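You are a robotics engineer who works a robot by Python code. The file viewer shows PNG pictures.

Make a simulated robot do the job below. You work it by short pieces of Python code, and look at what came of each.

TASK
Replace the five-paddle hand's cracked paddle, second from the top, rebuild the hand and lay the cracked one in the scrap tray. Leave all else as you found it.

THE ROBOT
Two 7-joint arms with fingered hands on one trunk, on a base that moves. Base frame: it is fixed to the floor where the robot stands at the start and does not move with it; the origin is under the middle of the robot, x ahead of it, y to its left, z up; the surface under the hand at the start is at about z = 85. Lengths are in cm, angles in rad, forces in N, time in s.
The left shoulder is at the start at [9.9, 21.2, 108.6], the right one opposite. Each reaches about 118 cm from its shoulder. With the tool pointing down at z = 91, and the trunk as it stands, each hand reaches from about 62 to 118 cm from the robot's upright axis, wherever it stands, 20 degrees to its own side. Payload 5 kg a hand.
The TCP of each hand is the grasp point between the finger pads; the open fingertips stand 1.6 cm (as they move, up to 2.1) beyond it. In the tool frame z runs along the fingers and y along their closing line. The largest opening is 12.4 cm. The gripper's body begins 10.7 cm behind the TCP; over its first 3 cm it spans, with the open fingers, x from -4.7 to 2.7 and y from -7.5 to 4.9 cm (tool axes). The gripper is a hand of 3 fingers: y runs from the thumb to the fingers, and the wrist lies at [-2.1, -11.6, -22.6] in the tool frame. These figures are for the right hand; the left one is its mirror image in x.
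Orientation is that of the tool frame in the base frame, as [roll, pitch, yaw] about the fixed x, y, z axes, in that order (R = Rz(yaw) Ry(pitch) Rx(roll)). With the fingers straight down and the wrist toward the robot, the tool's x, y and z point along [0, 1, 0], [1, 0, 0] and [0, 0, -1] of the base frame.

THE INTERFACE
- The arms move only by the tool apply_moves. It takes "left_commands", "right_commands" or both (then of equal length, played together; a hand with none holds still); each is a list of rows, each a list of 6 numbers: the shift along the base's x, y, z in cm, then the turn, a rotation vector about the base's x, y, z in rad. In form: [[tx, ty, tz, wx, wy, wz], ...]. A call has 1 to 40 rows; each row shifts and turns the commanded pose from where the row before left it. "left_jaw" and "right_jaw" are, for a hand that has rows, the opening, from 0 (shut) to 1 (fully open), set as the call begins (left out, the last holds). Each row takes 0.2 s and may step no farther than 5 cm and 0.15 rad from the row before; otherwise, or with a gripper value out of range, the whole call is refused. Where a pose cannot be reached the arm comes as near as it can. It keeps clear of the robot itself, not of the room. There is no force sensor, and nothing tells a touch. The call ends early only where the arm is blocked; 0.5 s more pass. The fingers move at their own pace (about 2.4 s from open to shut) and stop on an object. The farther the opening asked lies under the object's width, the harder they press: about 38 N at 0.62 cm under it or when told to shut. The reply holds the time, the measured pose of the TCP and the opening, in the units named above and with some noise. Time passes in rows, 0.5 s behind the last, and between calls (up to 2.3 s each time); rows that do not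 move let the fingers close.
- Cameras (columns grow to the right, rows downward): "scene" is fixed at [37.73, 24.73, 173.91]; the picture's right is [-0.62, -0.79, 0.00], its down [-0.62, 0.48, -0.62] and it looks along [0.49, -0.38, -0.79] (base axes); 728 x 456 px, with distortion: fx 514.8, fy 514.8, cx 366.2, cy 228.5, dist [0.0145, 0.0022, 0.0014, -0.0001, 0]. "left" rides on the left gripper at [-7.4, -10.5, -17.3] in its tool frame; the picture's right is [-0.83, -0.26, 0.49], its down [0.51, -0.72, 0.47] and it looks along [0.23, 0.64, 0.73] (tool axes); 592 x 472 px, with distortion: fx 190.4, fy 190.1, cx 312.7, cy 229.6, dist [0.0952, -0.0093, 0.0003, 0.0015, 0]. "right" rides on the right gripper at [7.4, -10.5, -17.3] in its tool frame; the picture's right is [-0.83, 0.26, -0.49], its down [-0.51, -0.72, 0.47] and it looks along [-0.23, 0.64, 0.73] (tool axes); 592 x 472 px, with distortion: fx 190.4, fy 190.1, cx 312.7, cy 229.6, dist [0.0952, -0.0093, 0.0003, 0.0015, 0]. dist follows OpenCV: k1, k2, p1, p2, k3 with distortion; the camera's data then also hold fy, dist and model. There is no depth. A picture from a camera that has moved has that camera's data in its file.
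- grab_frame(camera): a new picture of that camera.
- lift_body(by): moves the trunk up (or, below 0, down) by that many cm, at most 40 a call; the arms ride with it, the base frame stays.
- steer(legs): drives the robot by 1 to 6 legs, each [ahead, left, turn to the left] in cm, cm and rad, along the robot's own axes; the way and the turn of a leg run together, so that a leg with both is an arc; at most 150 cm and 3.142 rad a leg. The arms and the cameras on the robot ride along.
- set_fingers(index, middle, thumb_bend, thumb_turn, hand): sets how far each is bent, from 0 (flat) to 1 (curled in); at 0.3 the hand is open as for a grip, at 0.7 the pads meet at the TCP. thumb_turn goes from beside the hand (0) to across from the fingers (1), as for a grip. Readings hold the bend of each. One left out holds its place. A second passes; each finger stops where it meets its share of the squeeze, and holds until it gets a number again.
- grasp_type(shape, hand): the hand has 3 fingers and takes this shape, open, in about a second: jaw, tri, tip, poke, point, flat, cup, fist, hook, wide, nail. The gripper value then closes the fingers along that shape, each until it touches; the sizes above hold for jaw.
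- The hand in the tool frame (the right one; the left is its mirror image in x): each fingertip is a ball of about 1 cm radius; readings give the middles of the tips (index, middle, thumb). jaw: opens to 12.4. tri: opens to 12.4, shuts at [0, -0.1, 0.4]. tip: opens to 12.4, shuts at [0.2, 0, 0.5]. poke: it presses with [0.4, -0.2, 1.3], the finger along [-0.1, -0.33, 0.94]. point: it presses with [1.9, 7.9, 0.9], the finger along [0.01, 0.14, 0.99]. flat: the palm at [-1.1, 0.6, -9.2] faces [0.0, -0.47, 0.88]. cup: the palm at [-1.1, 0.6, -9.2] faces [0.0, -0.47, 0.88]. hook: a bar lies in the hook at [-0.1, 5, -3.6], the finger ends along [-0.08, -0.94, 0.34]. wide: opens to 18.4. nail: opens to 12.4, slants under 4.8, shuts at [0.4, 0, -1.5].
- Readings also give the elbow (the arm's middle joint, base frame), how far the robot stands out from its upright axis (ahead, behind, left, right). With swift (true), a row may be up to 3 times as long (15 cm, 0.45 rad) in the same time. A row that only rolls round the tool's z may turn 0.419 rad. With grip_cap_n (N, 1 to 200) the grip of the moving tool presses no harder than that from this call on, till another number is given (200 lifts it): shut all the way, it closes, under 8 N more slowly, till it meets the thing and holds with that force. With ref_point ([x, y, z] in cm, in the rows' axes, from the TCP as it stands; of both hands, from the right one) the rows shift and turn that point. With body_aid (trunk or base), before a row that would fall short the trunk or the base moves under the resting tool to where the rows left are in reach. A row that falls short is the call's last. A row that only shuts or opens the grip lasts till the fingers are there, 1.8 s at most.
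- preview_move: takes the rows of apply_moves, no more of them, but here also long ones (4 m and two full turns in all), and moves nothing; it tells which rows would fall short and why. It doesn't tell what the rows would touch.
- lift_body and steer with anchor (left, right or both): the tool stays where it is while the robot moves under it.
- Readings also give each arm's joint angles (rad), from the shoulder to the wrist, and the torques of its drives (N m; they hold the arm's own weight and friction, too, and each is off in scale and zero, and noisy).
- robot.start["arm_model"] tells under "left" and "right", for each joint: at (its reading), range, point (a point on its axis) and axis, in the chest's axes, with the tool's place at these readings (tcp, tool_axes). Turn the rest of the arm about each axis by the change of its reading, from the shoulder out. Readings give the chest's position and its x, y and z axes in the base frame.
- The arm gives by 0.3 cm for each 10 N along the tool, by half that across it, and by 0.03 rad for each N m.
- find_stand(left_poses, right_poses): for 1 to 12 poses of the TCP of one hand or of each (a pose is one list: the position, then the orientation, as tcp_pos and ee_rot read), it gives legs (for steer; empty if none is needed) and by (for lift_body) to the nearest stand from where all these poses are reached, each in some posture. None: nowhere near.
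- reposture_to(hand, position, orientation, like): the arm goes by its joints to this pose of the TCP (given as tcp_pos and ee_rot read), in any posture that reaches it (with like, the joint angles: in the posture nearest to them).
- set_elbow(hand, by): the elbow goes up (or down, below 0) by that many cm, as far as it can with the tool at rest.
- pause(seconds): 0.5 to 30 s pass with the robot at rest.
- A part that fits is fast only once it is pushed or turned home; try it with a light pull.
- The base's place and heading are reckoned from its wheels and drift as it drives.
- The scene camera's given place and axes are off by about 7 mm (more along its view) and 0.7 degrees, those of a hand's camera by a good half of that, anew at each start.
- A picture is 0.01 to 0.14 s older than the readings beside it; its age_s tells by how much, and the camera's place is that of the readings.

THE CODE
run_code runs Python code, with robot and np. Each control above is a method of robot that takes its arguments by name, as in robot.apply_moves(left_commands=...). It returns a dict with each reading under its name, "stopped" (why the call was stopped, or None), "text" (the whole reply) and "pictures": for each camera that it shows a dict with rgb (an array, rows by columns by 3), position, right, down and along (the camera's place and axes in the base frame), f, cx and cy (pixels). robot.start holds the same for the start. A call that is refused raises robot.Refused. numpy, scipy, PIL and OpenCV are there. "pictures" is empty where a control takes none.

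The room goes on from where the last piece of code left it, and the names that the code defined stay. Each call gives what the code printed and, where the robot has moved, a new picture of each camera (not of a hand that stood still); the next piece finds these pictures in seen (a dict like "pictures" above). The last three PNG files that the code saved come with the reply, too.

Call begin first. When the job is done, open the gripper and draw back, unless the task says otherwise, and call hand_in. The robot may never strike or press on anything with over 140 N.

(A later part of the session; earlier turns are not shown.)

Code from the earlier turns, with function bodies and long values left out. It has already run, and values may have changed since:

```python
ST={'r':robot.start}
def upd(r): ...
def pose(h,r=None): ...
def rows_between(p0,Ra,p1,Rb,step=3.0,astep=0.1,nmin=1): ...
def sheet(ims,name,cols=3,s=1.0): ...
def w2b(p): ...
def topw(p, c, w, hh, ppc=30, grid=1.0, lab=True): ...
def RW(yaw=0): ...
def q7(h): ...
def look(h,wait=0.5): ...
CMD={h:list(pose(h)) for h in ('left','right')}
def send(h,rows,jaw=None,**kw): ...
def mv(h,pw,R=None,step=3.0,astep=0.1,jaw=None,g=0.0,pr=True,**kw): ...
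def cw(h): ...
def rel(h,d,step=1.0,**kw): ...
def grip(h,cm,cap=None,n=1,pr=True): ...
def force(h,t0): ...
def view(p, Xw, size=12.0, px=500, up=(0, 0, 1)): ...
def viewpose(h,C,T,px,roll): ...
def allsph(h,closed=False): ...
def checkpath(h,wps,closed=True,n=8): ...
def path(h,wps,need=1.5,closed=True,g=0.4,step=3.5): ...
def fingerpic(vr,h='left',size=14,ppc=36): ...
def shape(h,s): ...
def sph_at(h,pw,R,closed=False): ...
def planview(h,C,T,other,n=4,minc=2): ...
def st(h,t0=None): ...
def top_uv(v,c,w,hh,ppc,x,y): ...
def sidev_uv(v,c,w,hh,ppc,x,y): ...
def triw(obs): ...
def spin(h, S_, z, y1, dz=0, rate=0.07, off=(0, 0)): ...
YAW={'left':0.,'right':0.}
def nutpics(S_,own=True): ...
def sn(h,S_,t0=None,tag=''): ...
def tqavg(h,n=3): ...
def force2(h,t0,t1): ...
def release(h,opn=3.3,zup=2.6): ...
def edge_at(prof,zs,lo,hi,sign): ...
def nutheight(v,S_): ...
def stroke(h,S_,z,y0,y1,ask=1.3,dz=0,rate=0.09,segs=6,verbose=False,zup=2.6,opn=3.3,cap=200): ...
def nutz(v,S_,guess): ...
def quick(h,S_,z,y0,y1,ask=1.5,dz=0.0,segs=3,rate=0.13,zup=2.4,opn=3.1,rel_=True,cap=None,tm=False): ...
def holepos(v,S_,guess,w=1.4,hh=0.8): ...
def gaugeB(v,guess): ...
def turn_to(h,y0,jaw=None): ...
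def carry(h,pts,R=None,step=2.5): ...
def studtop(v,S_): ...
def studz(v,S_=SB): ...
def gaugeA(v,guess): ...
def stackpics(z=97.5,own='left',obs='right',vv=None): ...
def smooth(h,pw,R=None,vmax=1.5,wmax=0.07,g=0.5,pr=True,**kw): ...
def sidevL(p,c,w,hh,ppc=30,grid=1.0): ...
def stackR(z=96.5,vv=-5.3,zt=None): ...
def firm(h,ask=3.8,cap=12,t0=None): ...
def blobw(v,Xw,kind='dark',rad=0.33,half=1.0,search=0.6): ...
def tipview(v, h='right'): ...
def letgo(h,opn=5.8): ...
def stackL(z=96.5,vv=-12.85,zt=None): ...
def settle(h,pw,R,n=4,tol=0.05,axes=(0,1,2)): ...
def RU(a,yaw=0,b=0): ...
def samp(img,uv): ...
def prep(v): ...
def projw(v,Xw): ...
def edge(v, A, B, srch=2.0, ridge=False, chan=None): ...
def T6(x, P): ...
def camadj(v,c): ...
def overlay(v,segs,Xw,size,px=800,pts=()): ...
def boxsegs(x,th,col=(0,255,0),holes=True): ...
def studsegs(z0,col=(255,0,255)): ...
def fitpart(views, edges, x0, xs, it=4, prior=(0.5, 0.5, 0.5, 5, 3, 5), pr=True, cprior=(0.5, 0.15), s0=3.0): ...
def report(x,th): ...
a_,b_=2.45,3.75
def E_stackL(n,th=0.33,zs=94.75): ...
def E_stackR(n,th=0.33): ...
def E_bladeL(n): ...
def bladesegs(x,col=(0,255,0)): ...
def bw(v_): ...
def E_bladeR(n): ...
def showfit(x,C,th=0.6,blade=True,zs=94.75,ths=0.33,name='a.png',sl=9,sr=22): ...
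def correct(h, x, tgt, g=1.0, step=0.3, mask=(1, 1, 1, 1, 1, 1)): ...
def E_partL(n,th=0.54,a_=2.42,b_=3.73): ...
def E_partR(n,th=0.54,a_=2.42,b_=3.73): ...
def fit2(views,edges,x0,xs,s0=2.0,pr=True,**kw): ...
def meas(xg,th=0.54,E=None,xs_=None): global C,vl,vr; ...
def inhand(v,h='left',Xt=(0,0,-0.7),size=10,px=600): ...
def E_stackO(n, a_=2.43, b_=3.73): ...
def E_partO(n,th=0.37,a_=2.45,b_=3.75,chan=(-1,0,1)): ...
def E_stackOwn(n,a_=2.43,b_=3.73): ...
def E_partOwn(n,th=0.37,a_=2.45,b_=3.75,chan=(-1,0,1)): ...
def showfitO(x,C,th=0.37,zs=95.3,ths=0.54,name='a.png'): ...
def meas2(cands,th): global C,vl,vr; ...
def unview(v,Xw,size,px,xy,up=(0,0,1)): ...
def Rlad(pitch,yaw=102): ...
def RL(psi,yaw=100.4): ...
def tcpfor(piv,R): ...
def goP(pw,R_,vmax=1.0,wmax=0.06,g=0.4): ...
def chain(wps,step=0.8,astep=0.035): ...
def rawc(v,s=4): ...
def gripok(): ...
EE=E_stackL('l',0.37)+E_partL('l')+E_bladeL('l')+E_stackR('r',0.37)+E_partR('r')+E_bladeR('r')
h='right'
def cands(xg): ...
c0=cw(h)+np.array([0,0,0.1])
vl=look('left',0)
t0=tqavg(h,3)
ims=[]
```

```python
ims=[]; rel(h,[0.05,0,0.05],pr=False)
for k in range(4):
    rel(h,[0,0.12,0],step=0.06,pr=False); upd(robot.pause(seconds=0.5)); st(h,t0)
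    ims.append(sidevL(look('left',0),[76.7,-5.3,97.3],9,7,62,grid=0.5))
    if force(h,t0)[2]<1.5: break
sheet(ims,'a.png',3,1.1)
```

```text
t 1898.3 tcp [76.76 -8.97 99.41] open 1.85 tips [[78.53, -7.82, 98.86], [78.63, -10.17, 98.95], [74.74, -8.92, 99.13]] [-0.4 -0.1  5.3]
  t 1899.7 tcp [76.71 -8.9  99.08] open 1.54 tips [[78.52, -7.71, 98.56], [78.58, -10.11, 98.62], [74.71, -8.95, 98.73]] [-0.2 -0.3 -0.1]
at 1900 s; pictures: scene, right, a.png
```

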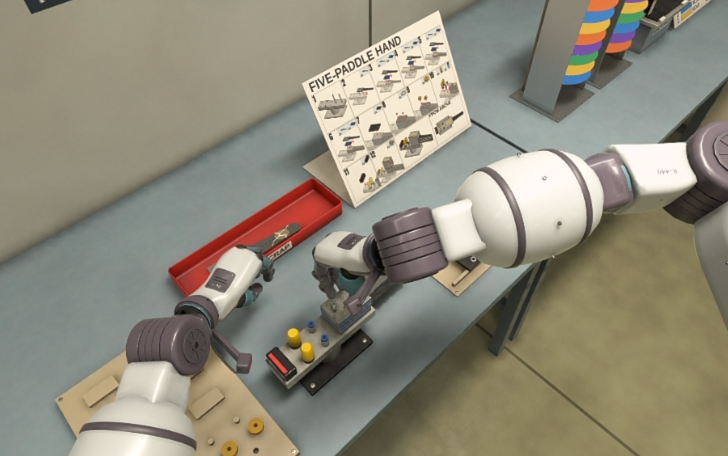

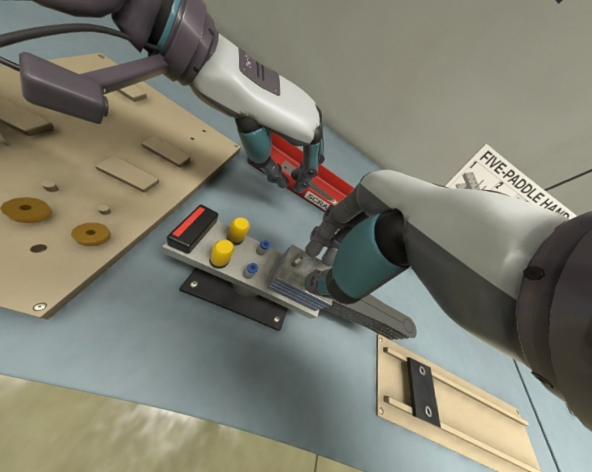

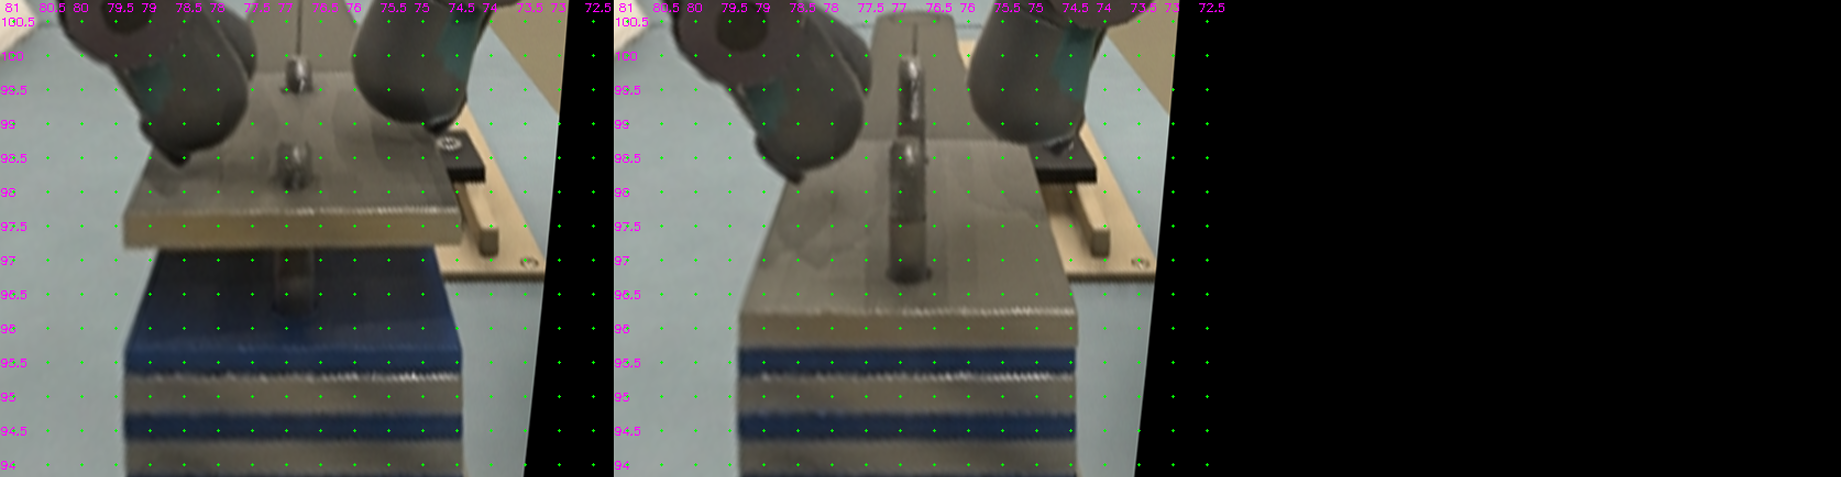

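```python
h='right'
mv(h,[76.7,-9.2,103],RW(0),step=1.0,pr=False)
ims=stackR(96,zt=96.2); VSEAT2=(ST['vo'],ST['vl'])
grip(h,5.8,cap=200,pr=False)
RC=RU(-1.4,-90,0)
ok=path(h,[(w2b([75,-30,105]),RW(0)),(w2b([72.8,-38.4,102]),RW(-45)),(w2b([72.8,-38.4,99]),RC)],closed=False); YAW[h]=-90; print(q7(h))
vr=look('right')
sheet(ims+[topw(vr,[72.8,-38.4,87.3],11,11,50)],'a.png',3); sheet([vr['rgb']],'b.png',1)
```

```text
clear room 2.2 other arm 7.2
right t 1908.7 W [ 73.01 -38.41  99.03] rv [ -1.19  -1.47 -89.74] open 5.64 stop None
[ 2.63   0.773 -1.895  1.758  1.381 -1.984  2.302]
at 1909 s; pictures: scene, right, a.png, b.png
```

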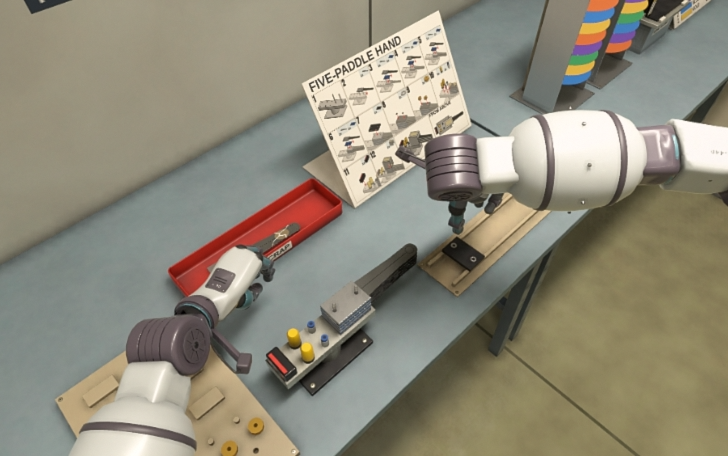

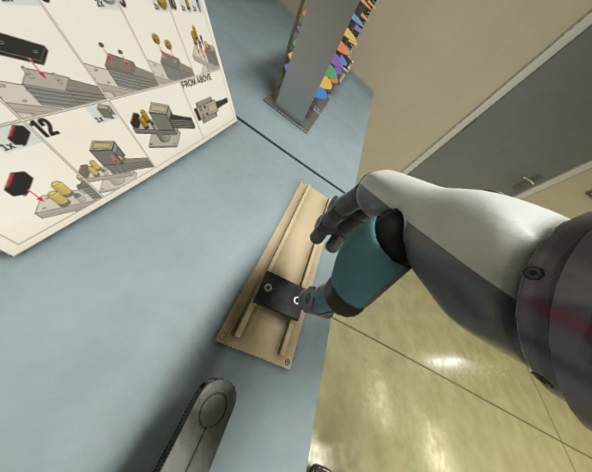

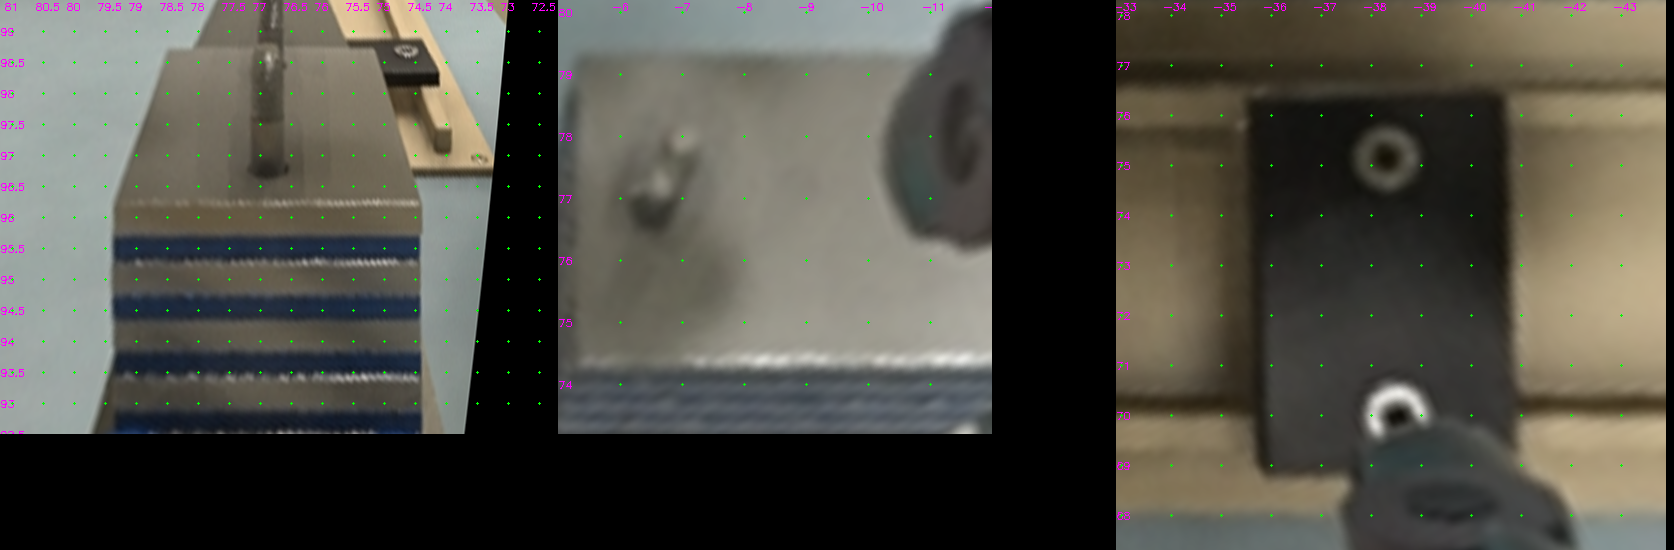

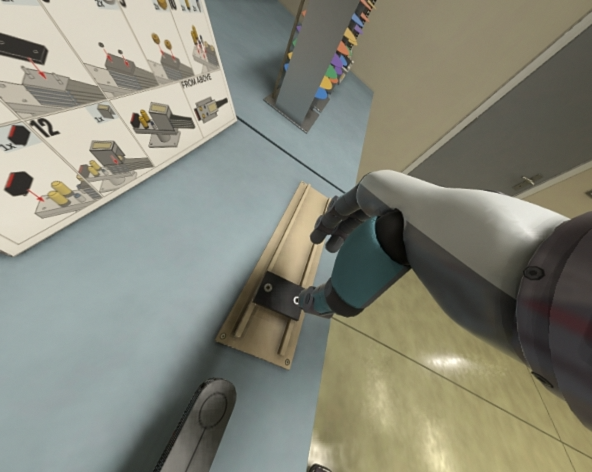

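```python
RC=RU(-1.4,-88.5,0); PP=np.array([72.62,-38.38])
rows=rows_between(CMD[h][0],CMD[h][1],w2b([*PP,87.4]),RC,2,0.1)
print(robot.preview_move(right_commands=rows)['text'][:400]); print(checkpath(h,[(w2b([*PP,90]),RC)],closed=False))
mv(h,[*PP,90],RC,step=1.5,g=0.4); print(q7(h))
vr=look('right',0); vl=look('left',0); vs=look('scene',0)
sheet([topw(vr,[72.8,-38.4,87.3],11,11,50),view(vl,[74,-34,93],24,550),view(vs,[74,-34,93],30,550)],'a.png',3)
```

```text
every row is in reach
right fingertips at the last pose, as now bent (base frame): [[77.7, -34.7, 86.9], [75.4, -35.1, 86.9], [75.6, -27.1, 86.8]]
clear room 0.3 other arm 22.0
0.32414859784107364
right t 1911.5 W [ 72.48 -38.43  89.85] rv [ -0.64  -1.38 -88.71] open 5.64 stop None
[ 2.534  0.791 -1.943  1.812  1.311 -1.887  2.377]
at 1911 s; pictures: scene, right, a.png
```

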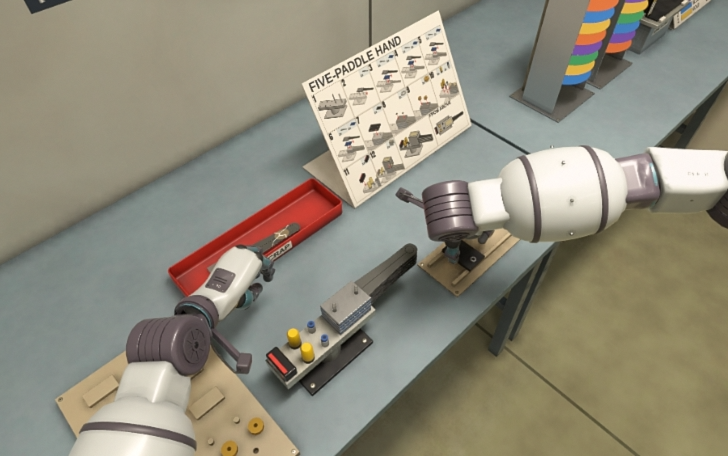

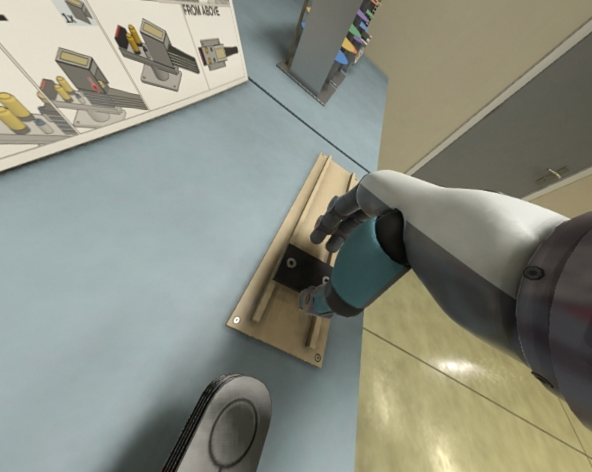

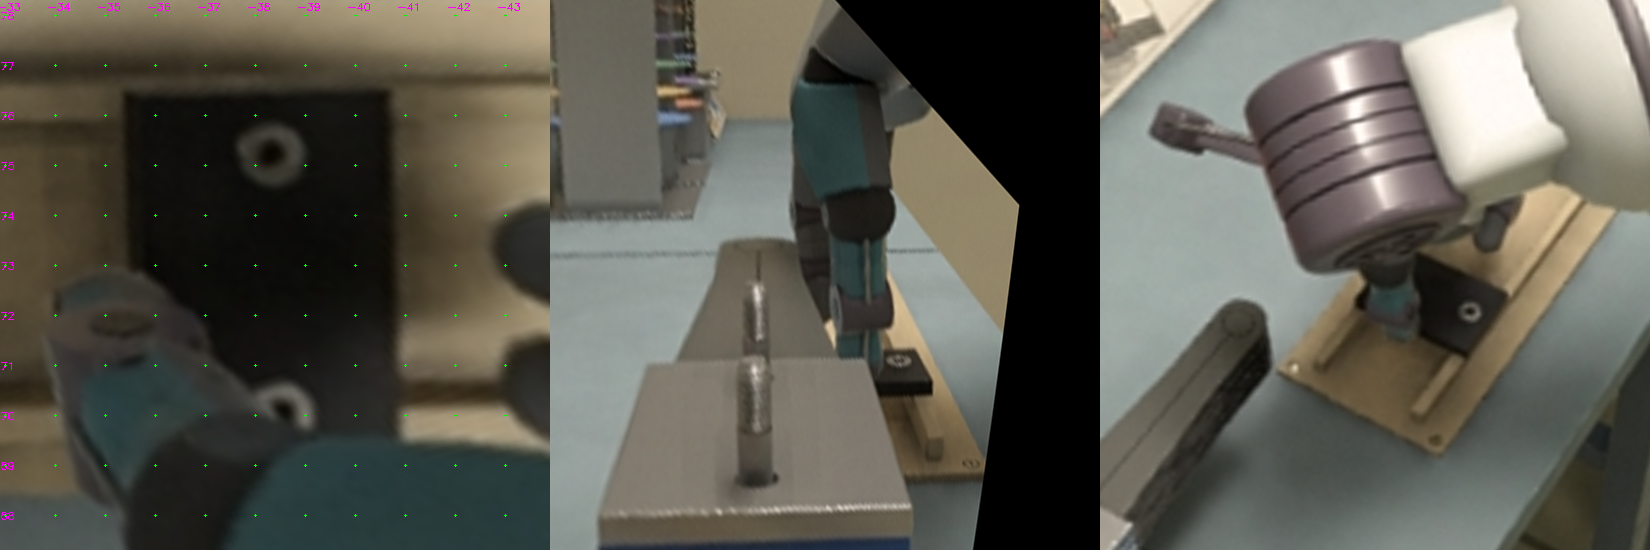

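```python
RC=RU(-1.4,-88.0,0); PP=np.array([72.72,-38.33])
mv(h,[*PP,88.3],RC,step=0.6,pr=False); settle(h,[*PP,88.2],RC,n=3); t0=tqavg(h,2); st(h,t0)
c=cw(h); mv(h,[c[0],c[1],c[2]-0.75],RC,step=0.3,pr=False); settle(h,[*PP,87.38],RC,n=2,tol=0.07); st(h,t0)
firm(h,3.6,12,t0)
send(h,[[0]*6]*2,grip_cap_n=18); upd(robot.pause(seconds=0.5)); st(h,t0)
IH=[look('right',0)]
if ST['r']['right_opening']>4.2:
    rel(h,[0,0,1.5],step=0.25,pr=False); upd(robot.pause(seconds=0.5)); st(h,t0)
vr=look('right',0); vl=look('left',0); IH.append(vr)
sheet([rawc(v) for v in IH],'b.png',2); sheet([sidevL(vl,[73,-38.4,89],12,8,50,grid=1)],'a.png',1)
```

```text
t 1916.6 tcp [ 72.75 -38.39  88.02] open 5.64 tips [[74.07, -42.13, 87.59], [71.61, -42.38, 87.64], [72.59, -34.43, 87.53]] [-0.1 -0.1  0.2]
  t 1919.7 tcp [ 72.65 -38.41  87.24] open 5.64 tips [[73.98, -42.15, 86.81], [71.51, -42.4, 86.86], [72.5, -34.45, 86.75]] [-0.4 -0.4 -0. ]
  t 1921.0 tcp [ 72.64 -38.41  87.22] open 4.62 tips [[74.05, -41.61, 86.74], [71.49, -41.65, 86.8], [72.54, -34.94, 86.74]] [-0.3 -0.6 -1. ]
  t 1922.1 tcp [ 72.65 -38.41  87.22] open 4.38 tips [[73.88, -41.4, 86.81], [71.51, -41.53, 86.79], [72.57, -34.96, 86.83]] [ 0.2  0.1 -0.8]
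  t 1923.2 tcp [ 72.65 -38.42  87.22] open 4.32 tips [[74.09, -41.5, 86.82], [71.51, -41.54, 86.79], [72.5, -35.02, 86.8]] [ 0.7  0.1 -1.2]
  t 1925.3 tcp [ 72.63 -38.19  88.77] open 4.32 tips [[74.06, -41.28, 88.37], [71.48, -41.32, 88.34], [72.47, -34.79, 88.35]] [-0.8 -1.  -0.3]
at 1925 s; pictures: scene, right, b.png, a.png
```

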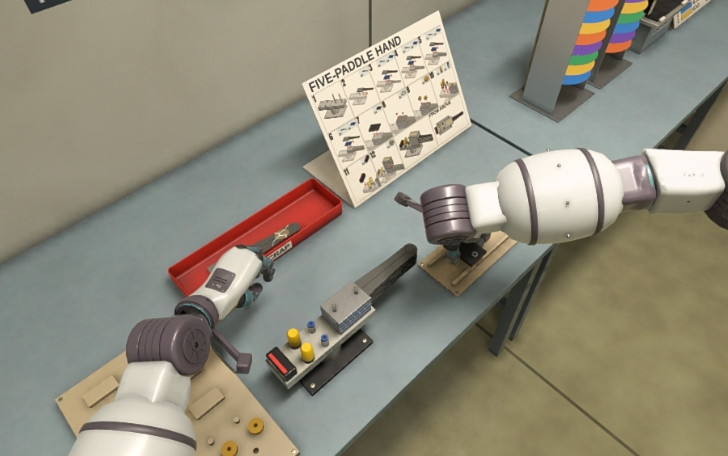

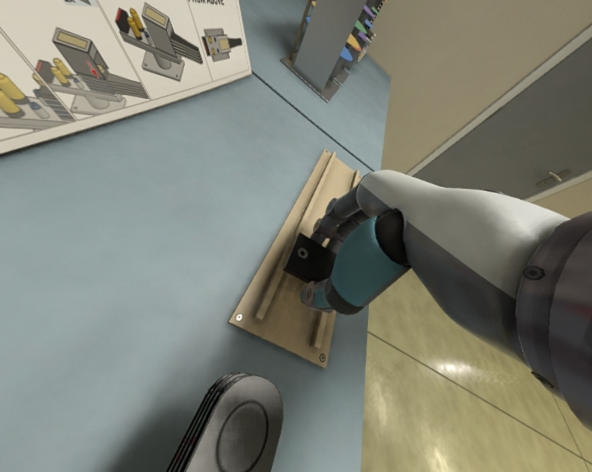

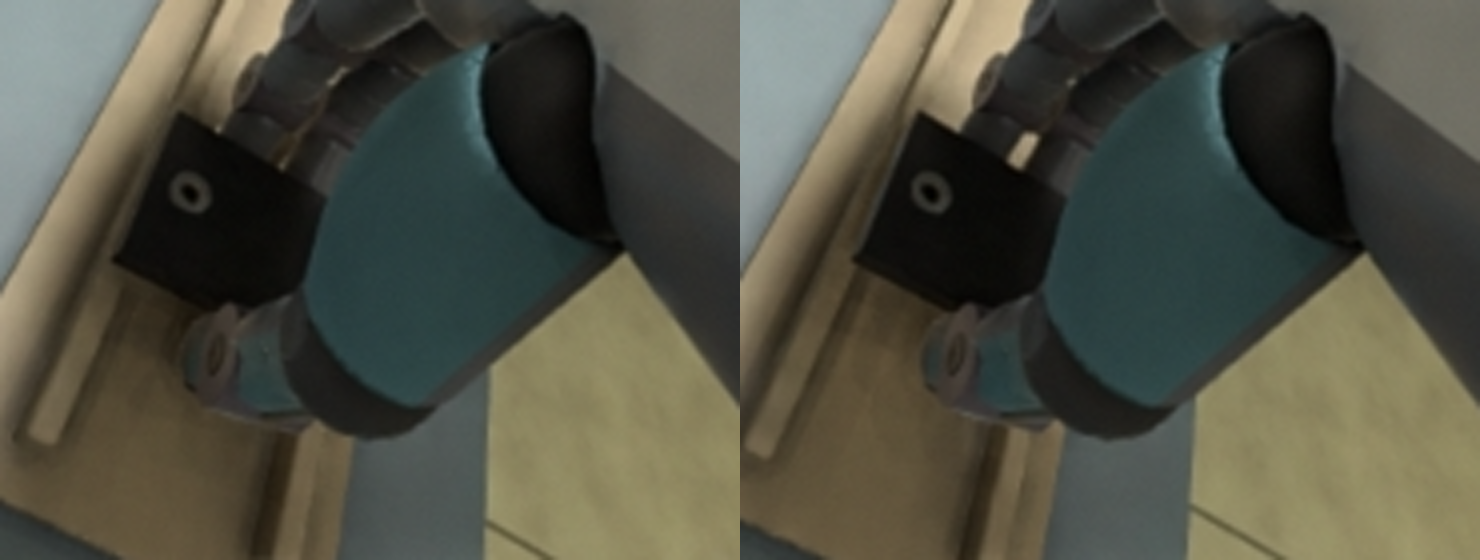

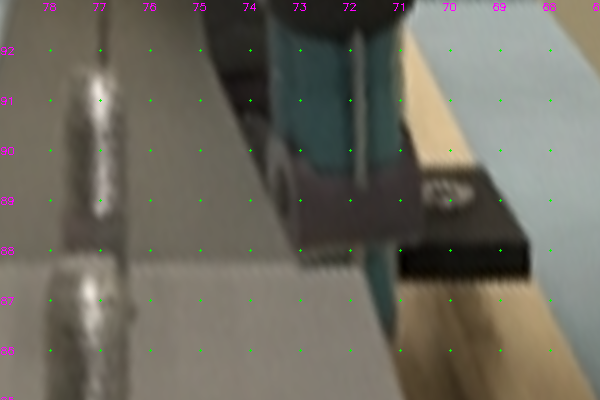

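```python
RC0=RU(0,0,-1.4)
def gripok():
    T=np.array(ST['r']['right_fingertips']); return ST['r']['right_opening']>4.1 and abs(T[0,1]-T[1,1])<0.35 and not ST['r']['stopped']
smooth(h,[72.8,-41,90],RU(-1.0,-45,-1.0),vmax=1.0,wmax=0.06,pr=False); st(h)
if gripok(): smooth(h,[74,-42,91],RC0,vmax=1.0,wmax=0.06,pr=False); YAW[h]=0; st(h); IH.append(look('right',0))
if gripok(): smooth(h,[76.5,-36,101],RC0,vmax=1.0,pr=False); st(h); IH.append(look('right',0))
if gripok(): smooth(h,[76.95,-9.05,101.3],RC0,vmax=1.5,pr=False); st(h)
if gripok(): smooth(h,[76.95,-9.05,99.9],RC0,vmax=0.5,pr=False); st(h)
vr=look('right'); vl=look('left',0); IH.append(vr)
x0=np.array([0,0,99.85,0,0,0.]); xs=np.array([0,0,96.21,0,0,0.])
sg=boxsegs(x0,0.72)+boxsegs(xs,0.54,(255,255,0))+studsegs(96.21)
sheet([overlay(vl,sg,[76.7,-6,98.2],9,900),overlay(vr,sg,[76.7,-8.5,98.5],13,900)],'a.png',2)
sheet([view(vl,[76.7,-6,98.2],9,900),view(vr,[76.7,-8.5,98.5],13,900)],'b.png',2)
```

```text
t 1930.0 tcp [ 72.79 -41.11  89.93] open 4.32 tips [[75.84, -42.55, 89.52], [74.07, -44.23, 89.56], [70.48, -38.63, 89.45]] 
  t 1934.6 tcp [ 73.9  -41.97  90.98] open 4.24 tips [[77.07, -40.81, 90.58], [77.11, -43.17, 90.57], [70.54, -41.97, 90.48]] 
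  t 1938.9 tcp [ 76.54 -36.05 100.97] open 4.25 tips [[79.63, -34.79, 100.55], [79.75, -37.25, 100.56], [73.28, -35.94, 100.49]] 
  t 1945.1 tcp [ 77.08  -8.95 101.41] open 4.31 tips [[80.18, -7.71, 101.02], [80.29, -10.15, 101.0], [73.69, -8.9, 100.98]] 
  t 1946.9 tcp [76.88 -9.09 99.9 ] open 4.23 tips [[79.98, -7.85, 99.51], [80.09, -10.29, 99.49], [73.48, -9.14, 99.4]]
at 1947 s; pictures: scene, right, a.png, b.png
```

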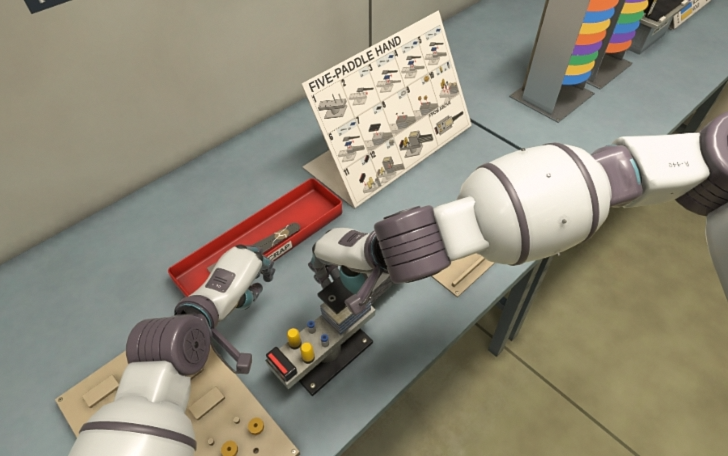

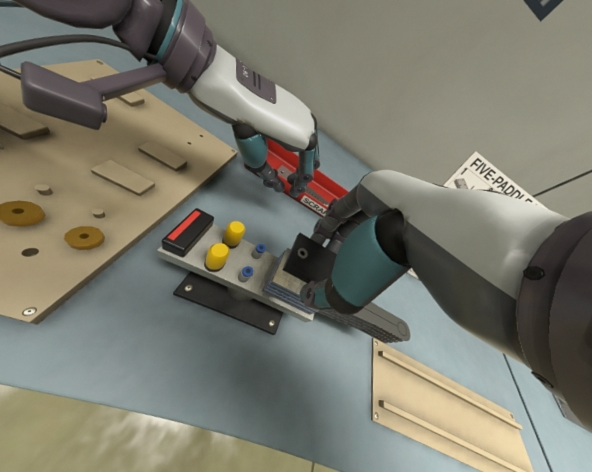

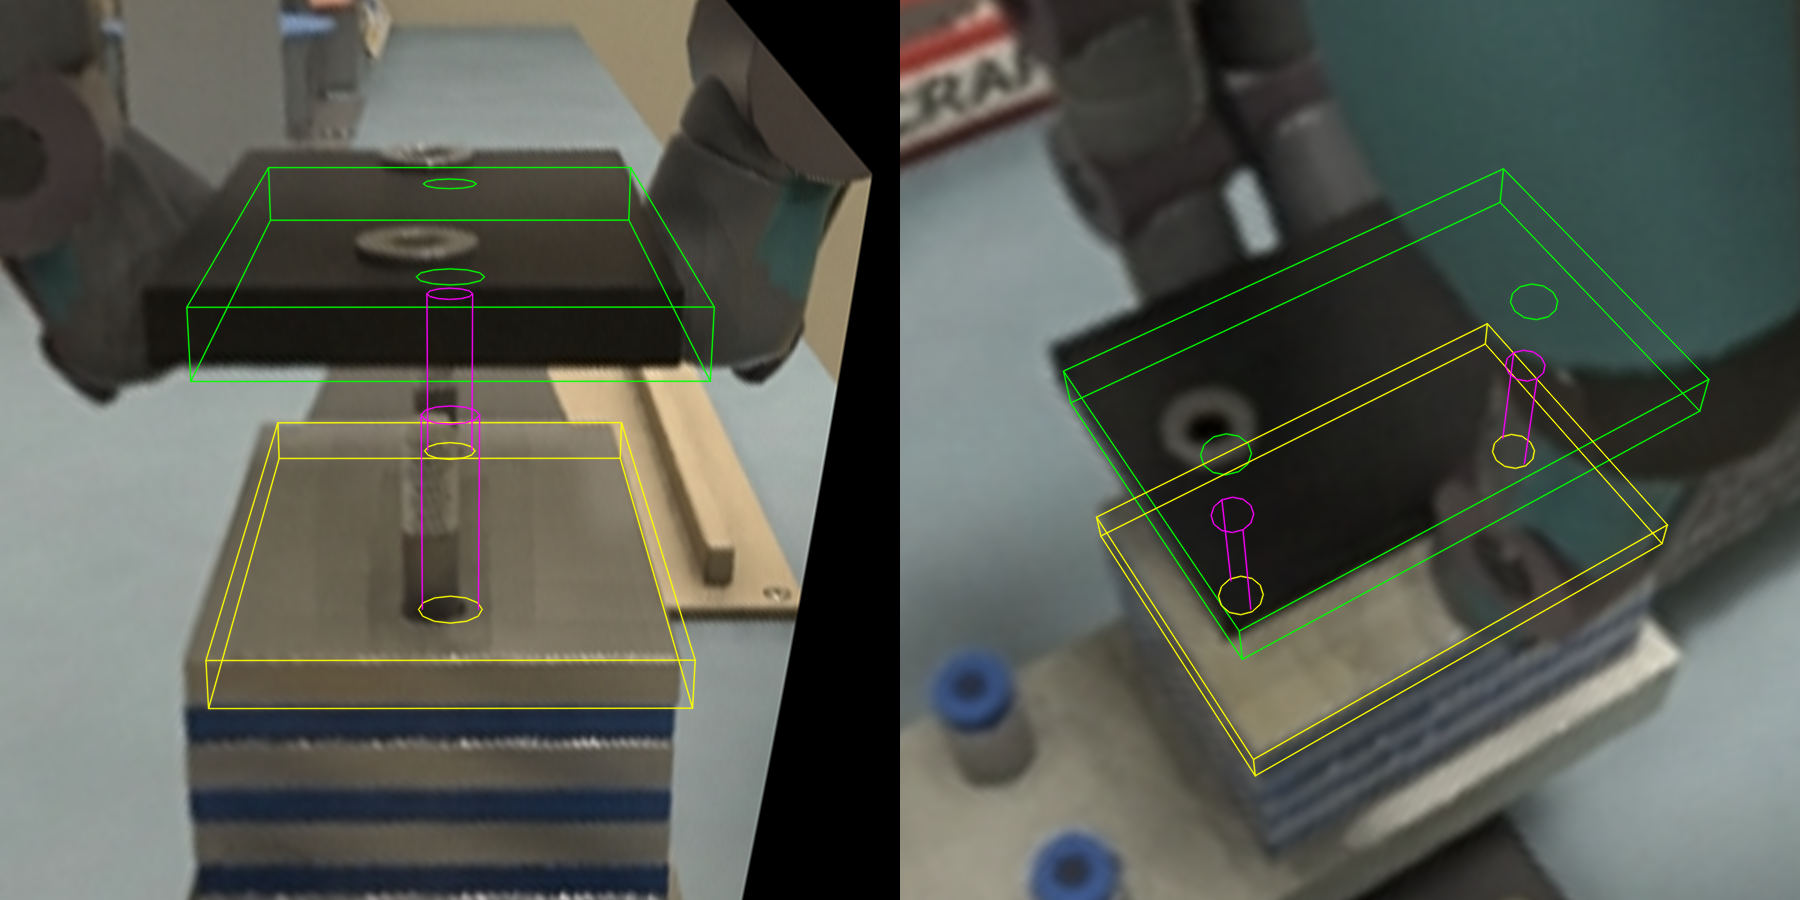

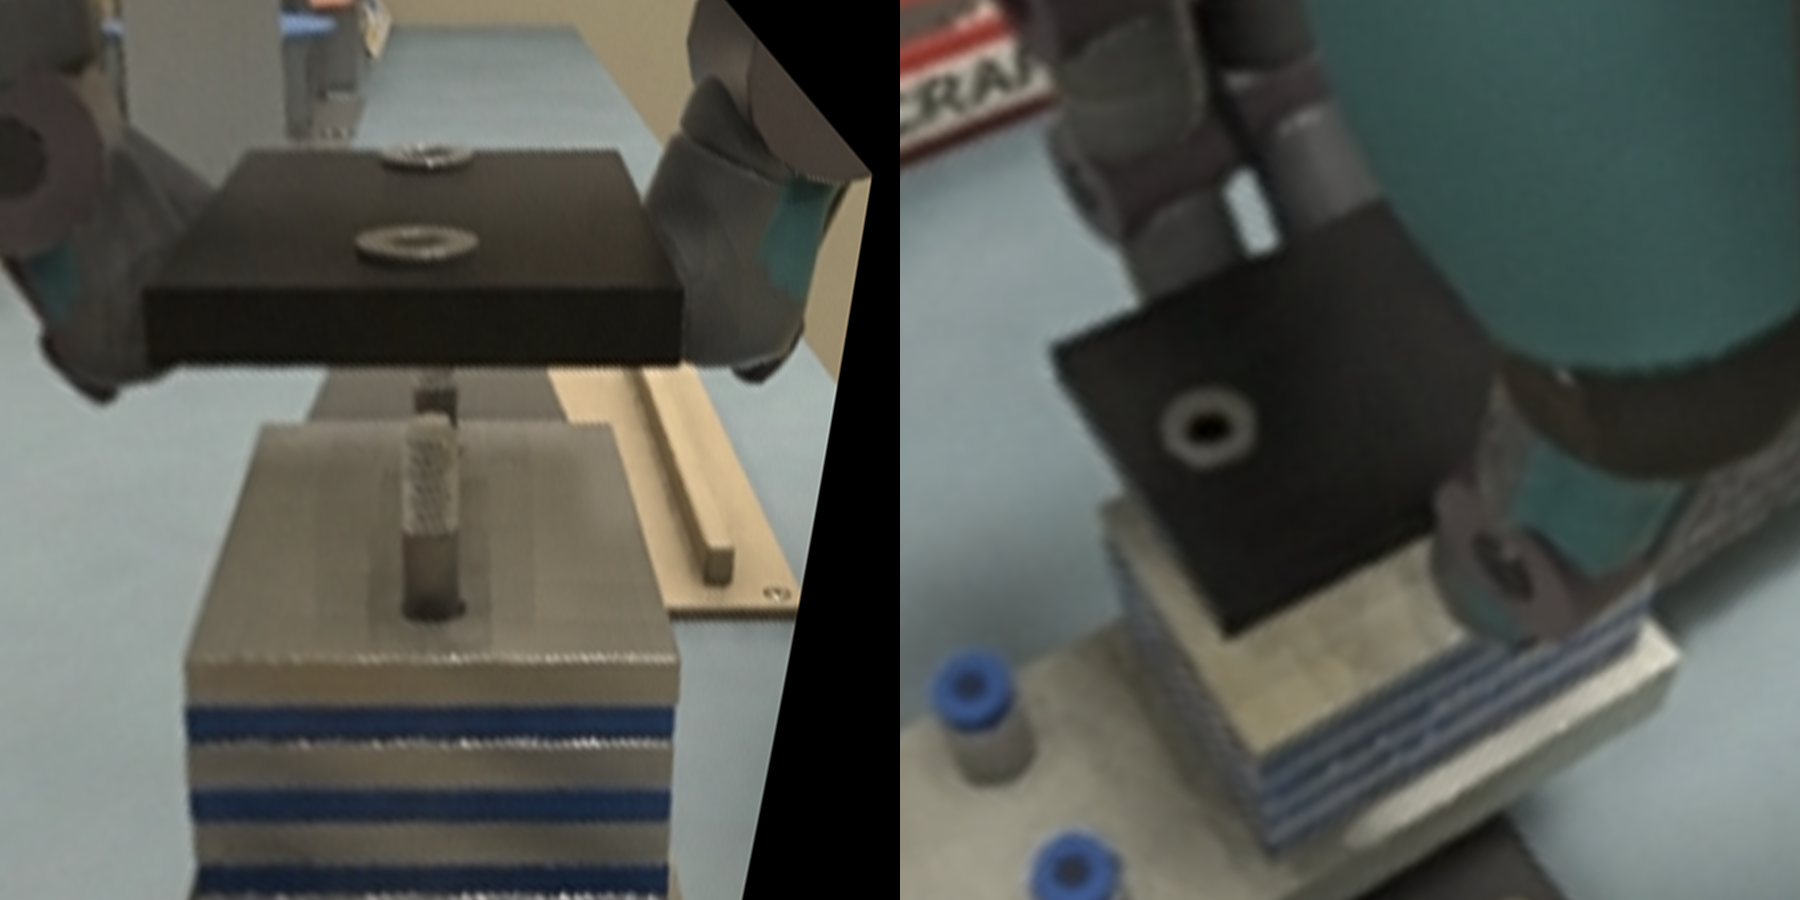

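```python
print(cw('right'), pose('right')[0], ST['r'].keys())
print(E_stackL('l',0.54)[:2])
print(len(EE), EE[0])
```

```text
[76.914 -9.07  99.9  ] [77.4  -1.41 99.9 ] dict_keys(['stopped', 'text', 'time', 'left_tcp_pos', 'left_ee_rot', 'left_opening', 'left_shape', 'left_bend', 'left_fingertips', 'left_joint angles', 'left_joint torques', 'left_elbow', 'right_tcp_pos', 'right_ee_rot', 'right_opening', 'right_shape', 'right_bend', 'right_fingertips', 'right_joint angles', 'right_joint torques', 'right_elbow', 'trunk travel left (down, up)', 'robot x, y, heading', 'stands out', 'chest position', 'chest axes', 'pictures'])
[('l', 's', [2.45, 3.3, 0], [2.45, 0.3, 0], {}), ('l', 's', [-2.45, 3.3, 0], [-2.45, 0.3, 0], {})]
39 ('l', 's', [2.45, 3.3, 0], [2.45, 0.3, 0], {})
at 1947 s; pictures: none, as the robot has not moved
```

```python
vr=look('right',0.5); vl=look('left',0)
xs=np.array([0,0,96.21,0,0,0.])
EEs=E_stackL('l',0.54)+E_stackR('r',0.54)
xg=np.array([0.12,0.1,100.0,0,0,0.])
_,C=fitpart({'l':vl,'r':vr},EEs,xg,xs,s0=3.0,pr=True,it=3)
showfit(xg,C,0.72,False,96.21,0.54,sl=9,sr=12)
sheet([view(C['l'],[76.7,-6,98.5],9,900),view(C['r'],[76.7,-9,98.9],12,900)],'b.png',2)
```

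```text
x [  0.12   0.1  100.     0.     0.     0.  ] sd [0.5 0.5 0.5 5.  3.  5. ]
 res px [('ls', 0.4), ('ls', -0.6), ('ls', 0.8), ('ls', -1.1), ('ls', -0.8)]
at 1948 s; pictures: scene, a.png, b.png
```

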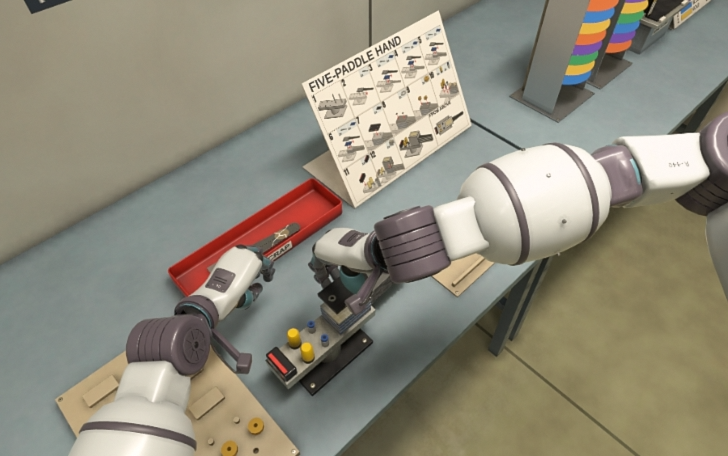

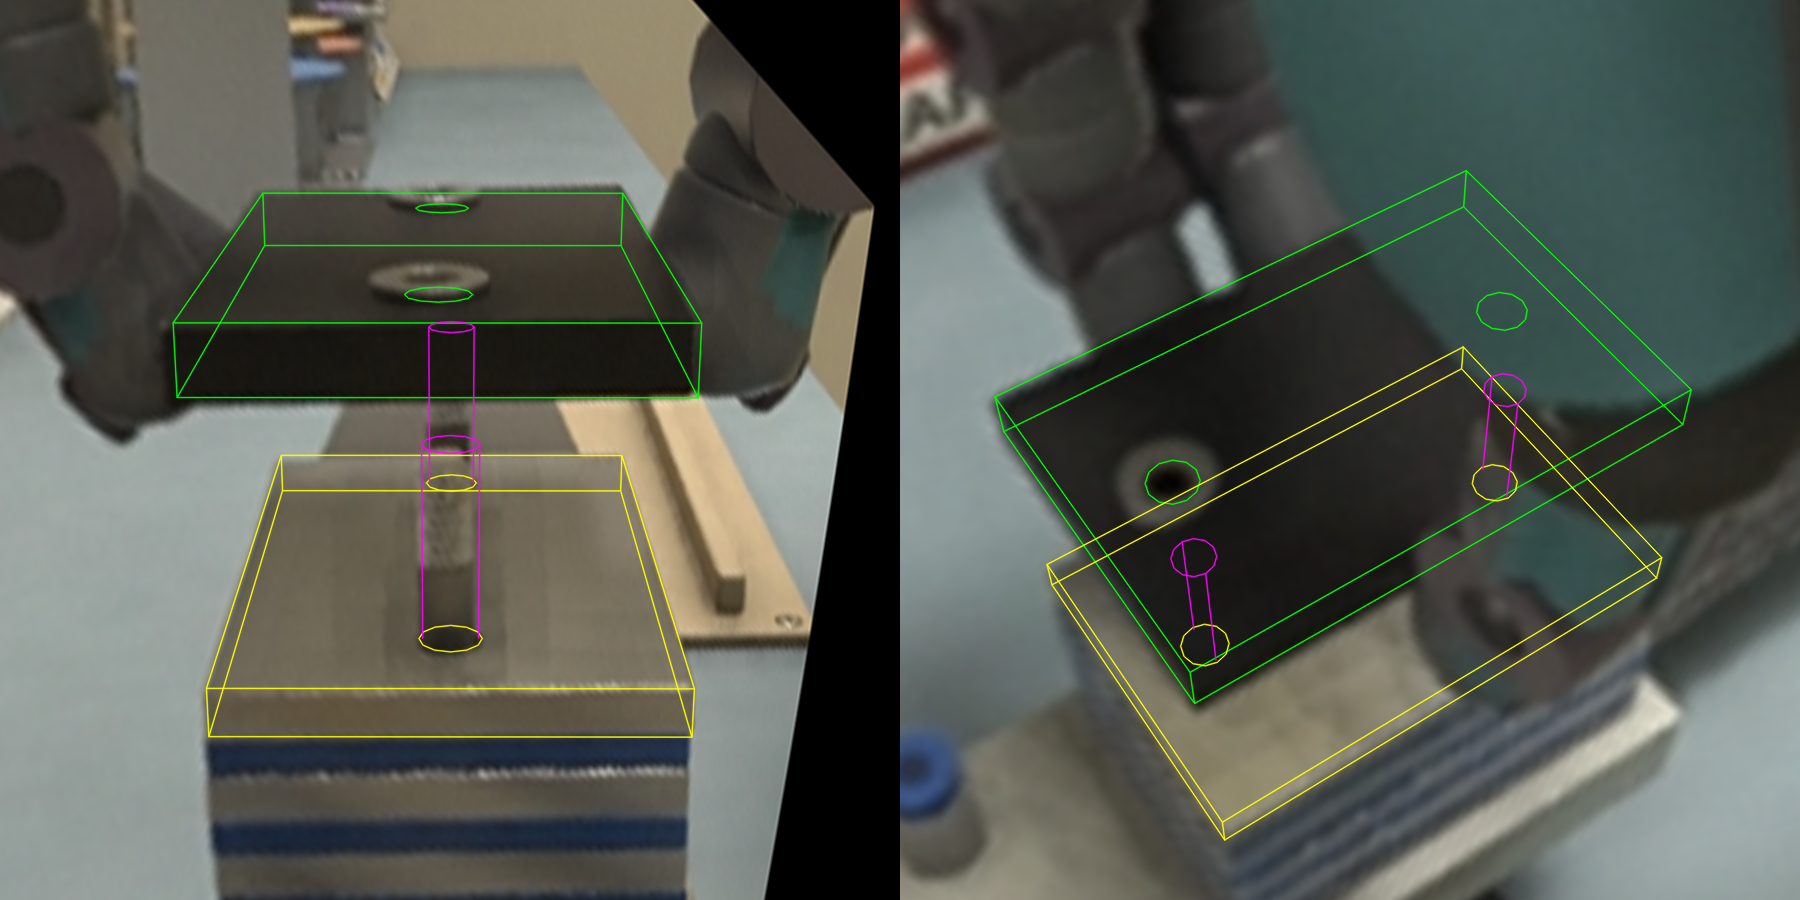

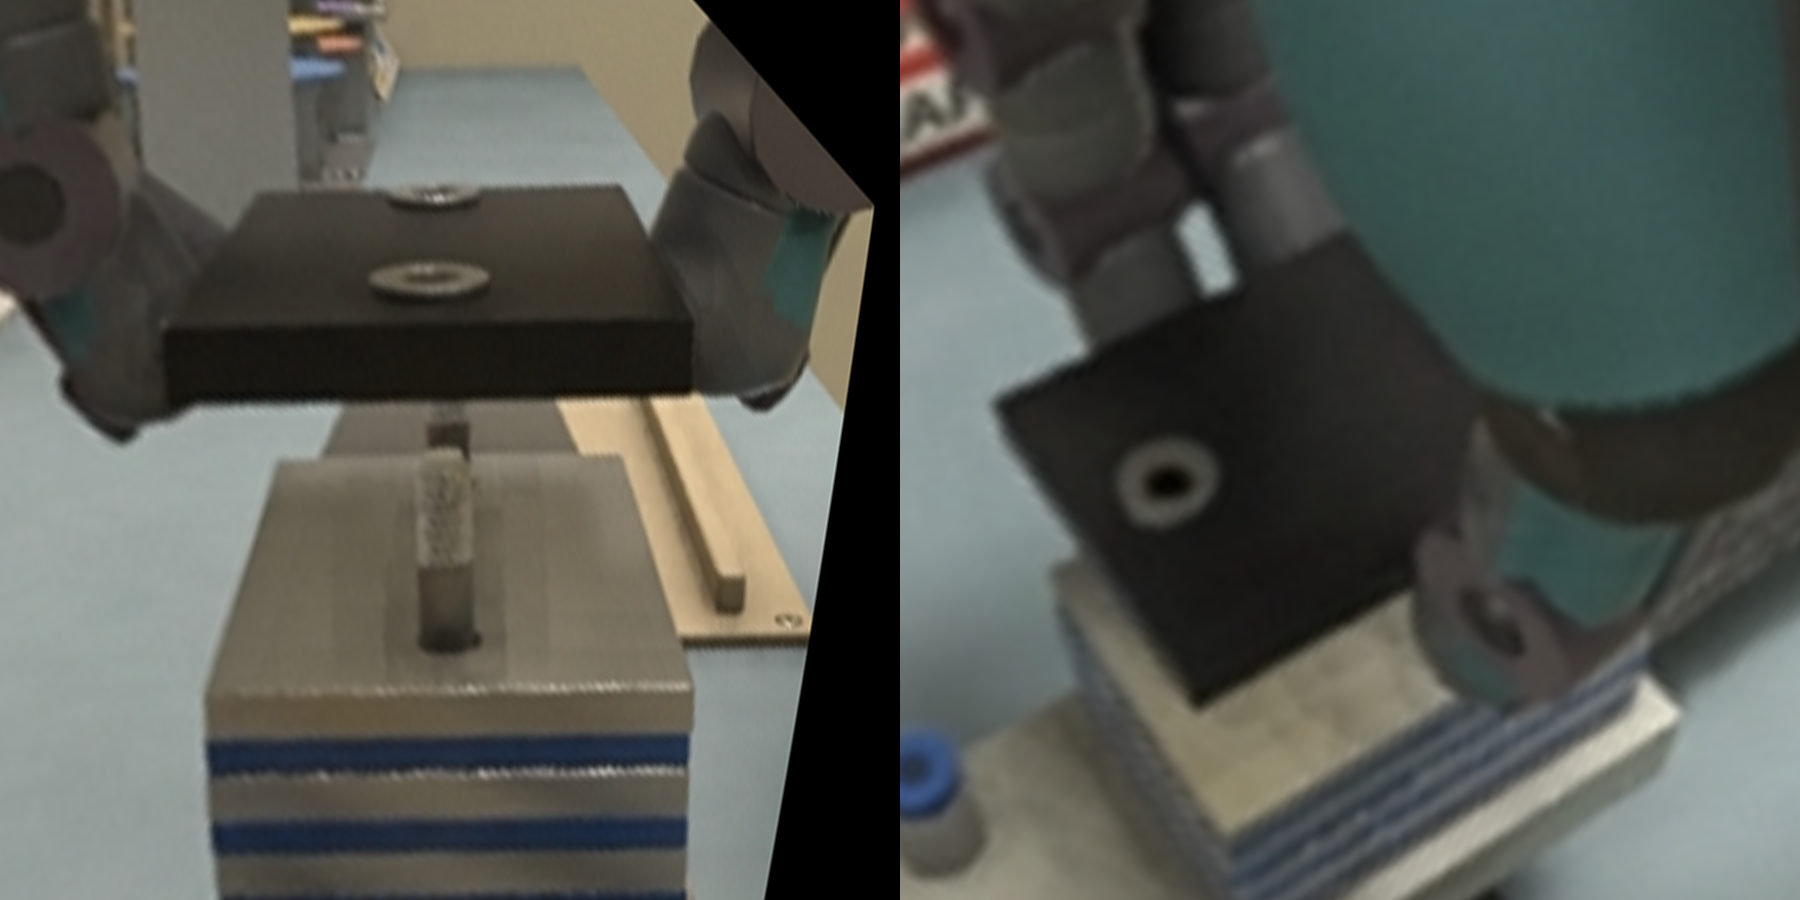

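```python
def E_plate(th=0.72,a=2.45,b=3.75):
    E=[('l','p',[2.1,b,-th],[0.6,b,-th],{}),('l','p',[-0.6,b,-th],[-2.1,b,-th],{})]
    E+=[('l','p',[s*a,b,-0.08],[s*a,b,-th+0.08],{}) for s in (1,-1)]
    E+=[('l','p',[s*a,-1.3,0],[s*a,-3.4,0],{}) for s in (1,-1)]
    E+=[('l','p',[-a,3.3,0],[-a,0.5,0],{'w':0.6})]
    E+=[('l','p',[s*0.9,-b,0],[s*2.1,-b,0],{}) for s in (1,-1)]
    E+=[('l','p',[s*0.5,b,0],[s*2.1,b,0],{'w':0.6}) for s in (1,-1)]
    E+=[('r','p',[2.1,b,-th],[0.5,b,-th],{}),('r','p',[-0.6,b,-th],[-2.0,b,-th],{}),('r','p',[a,3.5,0],[a,2.4,0],{}),('r','p',[a,2.0,0],[a,-1.0,0],{'w':0.5}),('r','p',[-a,3.4,-th],[-a,2.0,-th],{}),('r','p',[-a,2.0,-th],[-a,0.5,-th],{})]
    return E
EsR=[('r','s',[-a_,3.4,-0.54],[-a_,0.5,-0.54],{}),('r','s',[-a_,0.5,-0.54],[-a_,-2.5,-0.54],{}),('r','s',[2.2,b_,-0.54],[0,b_,-0.54],{'chan':(-1,0,1)}),('r','s',[0,b_,-0.54],[-2.2,b_,-0.54],{'chan':(-1,0,1)})]
EsL=[e for e in E_stackL('l',0.54)][:10]
EE=EsL+EsR+E_plate()
xg=np.array([0.2,0.1,100.0,0,0,0.])
x,C=fit2({'l':vl,'r':vr},EE,xg,xs,pr=True); report(x,0.72)
showfit(x,C,0.72,False,96.21,0.54,sl=9,sr=12)
```

```text
x [  0.06   0.16 100.03  -0.9   -0.28  -0.32] sd [0.02 0.03 0.01 0.17 0.32 0.14]
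 res px []
 hole bottoms: A d=(0.08,0.15) z=99.27   B d=(0.05,0.15) z=99.35   pitch -0.9 roll -0.3 yaw -0.3
at 1948 s; pictures: a.png
```

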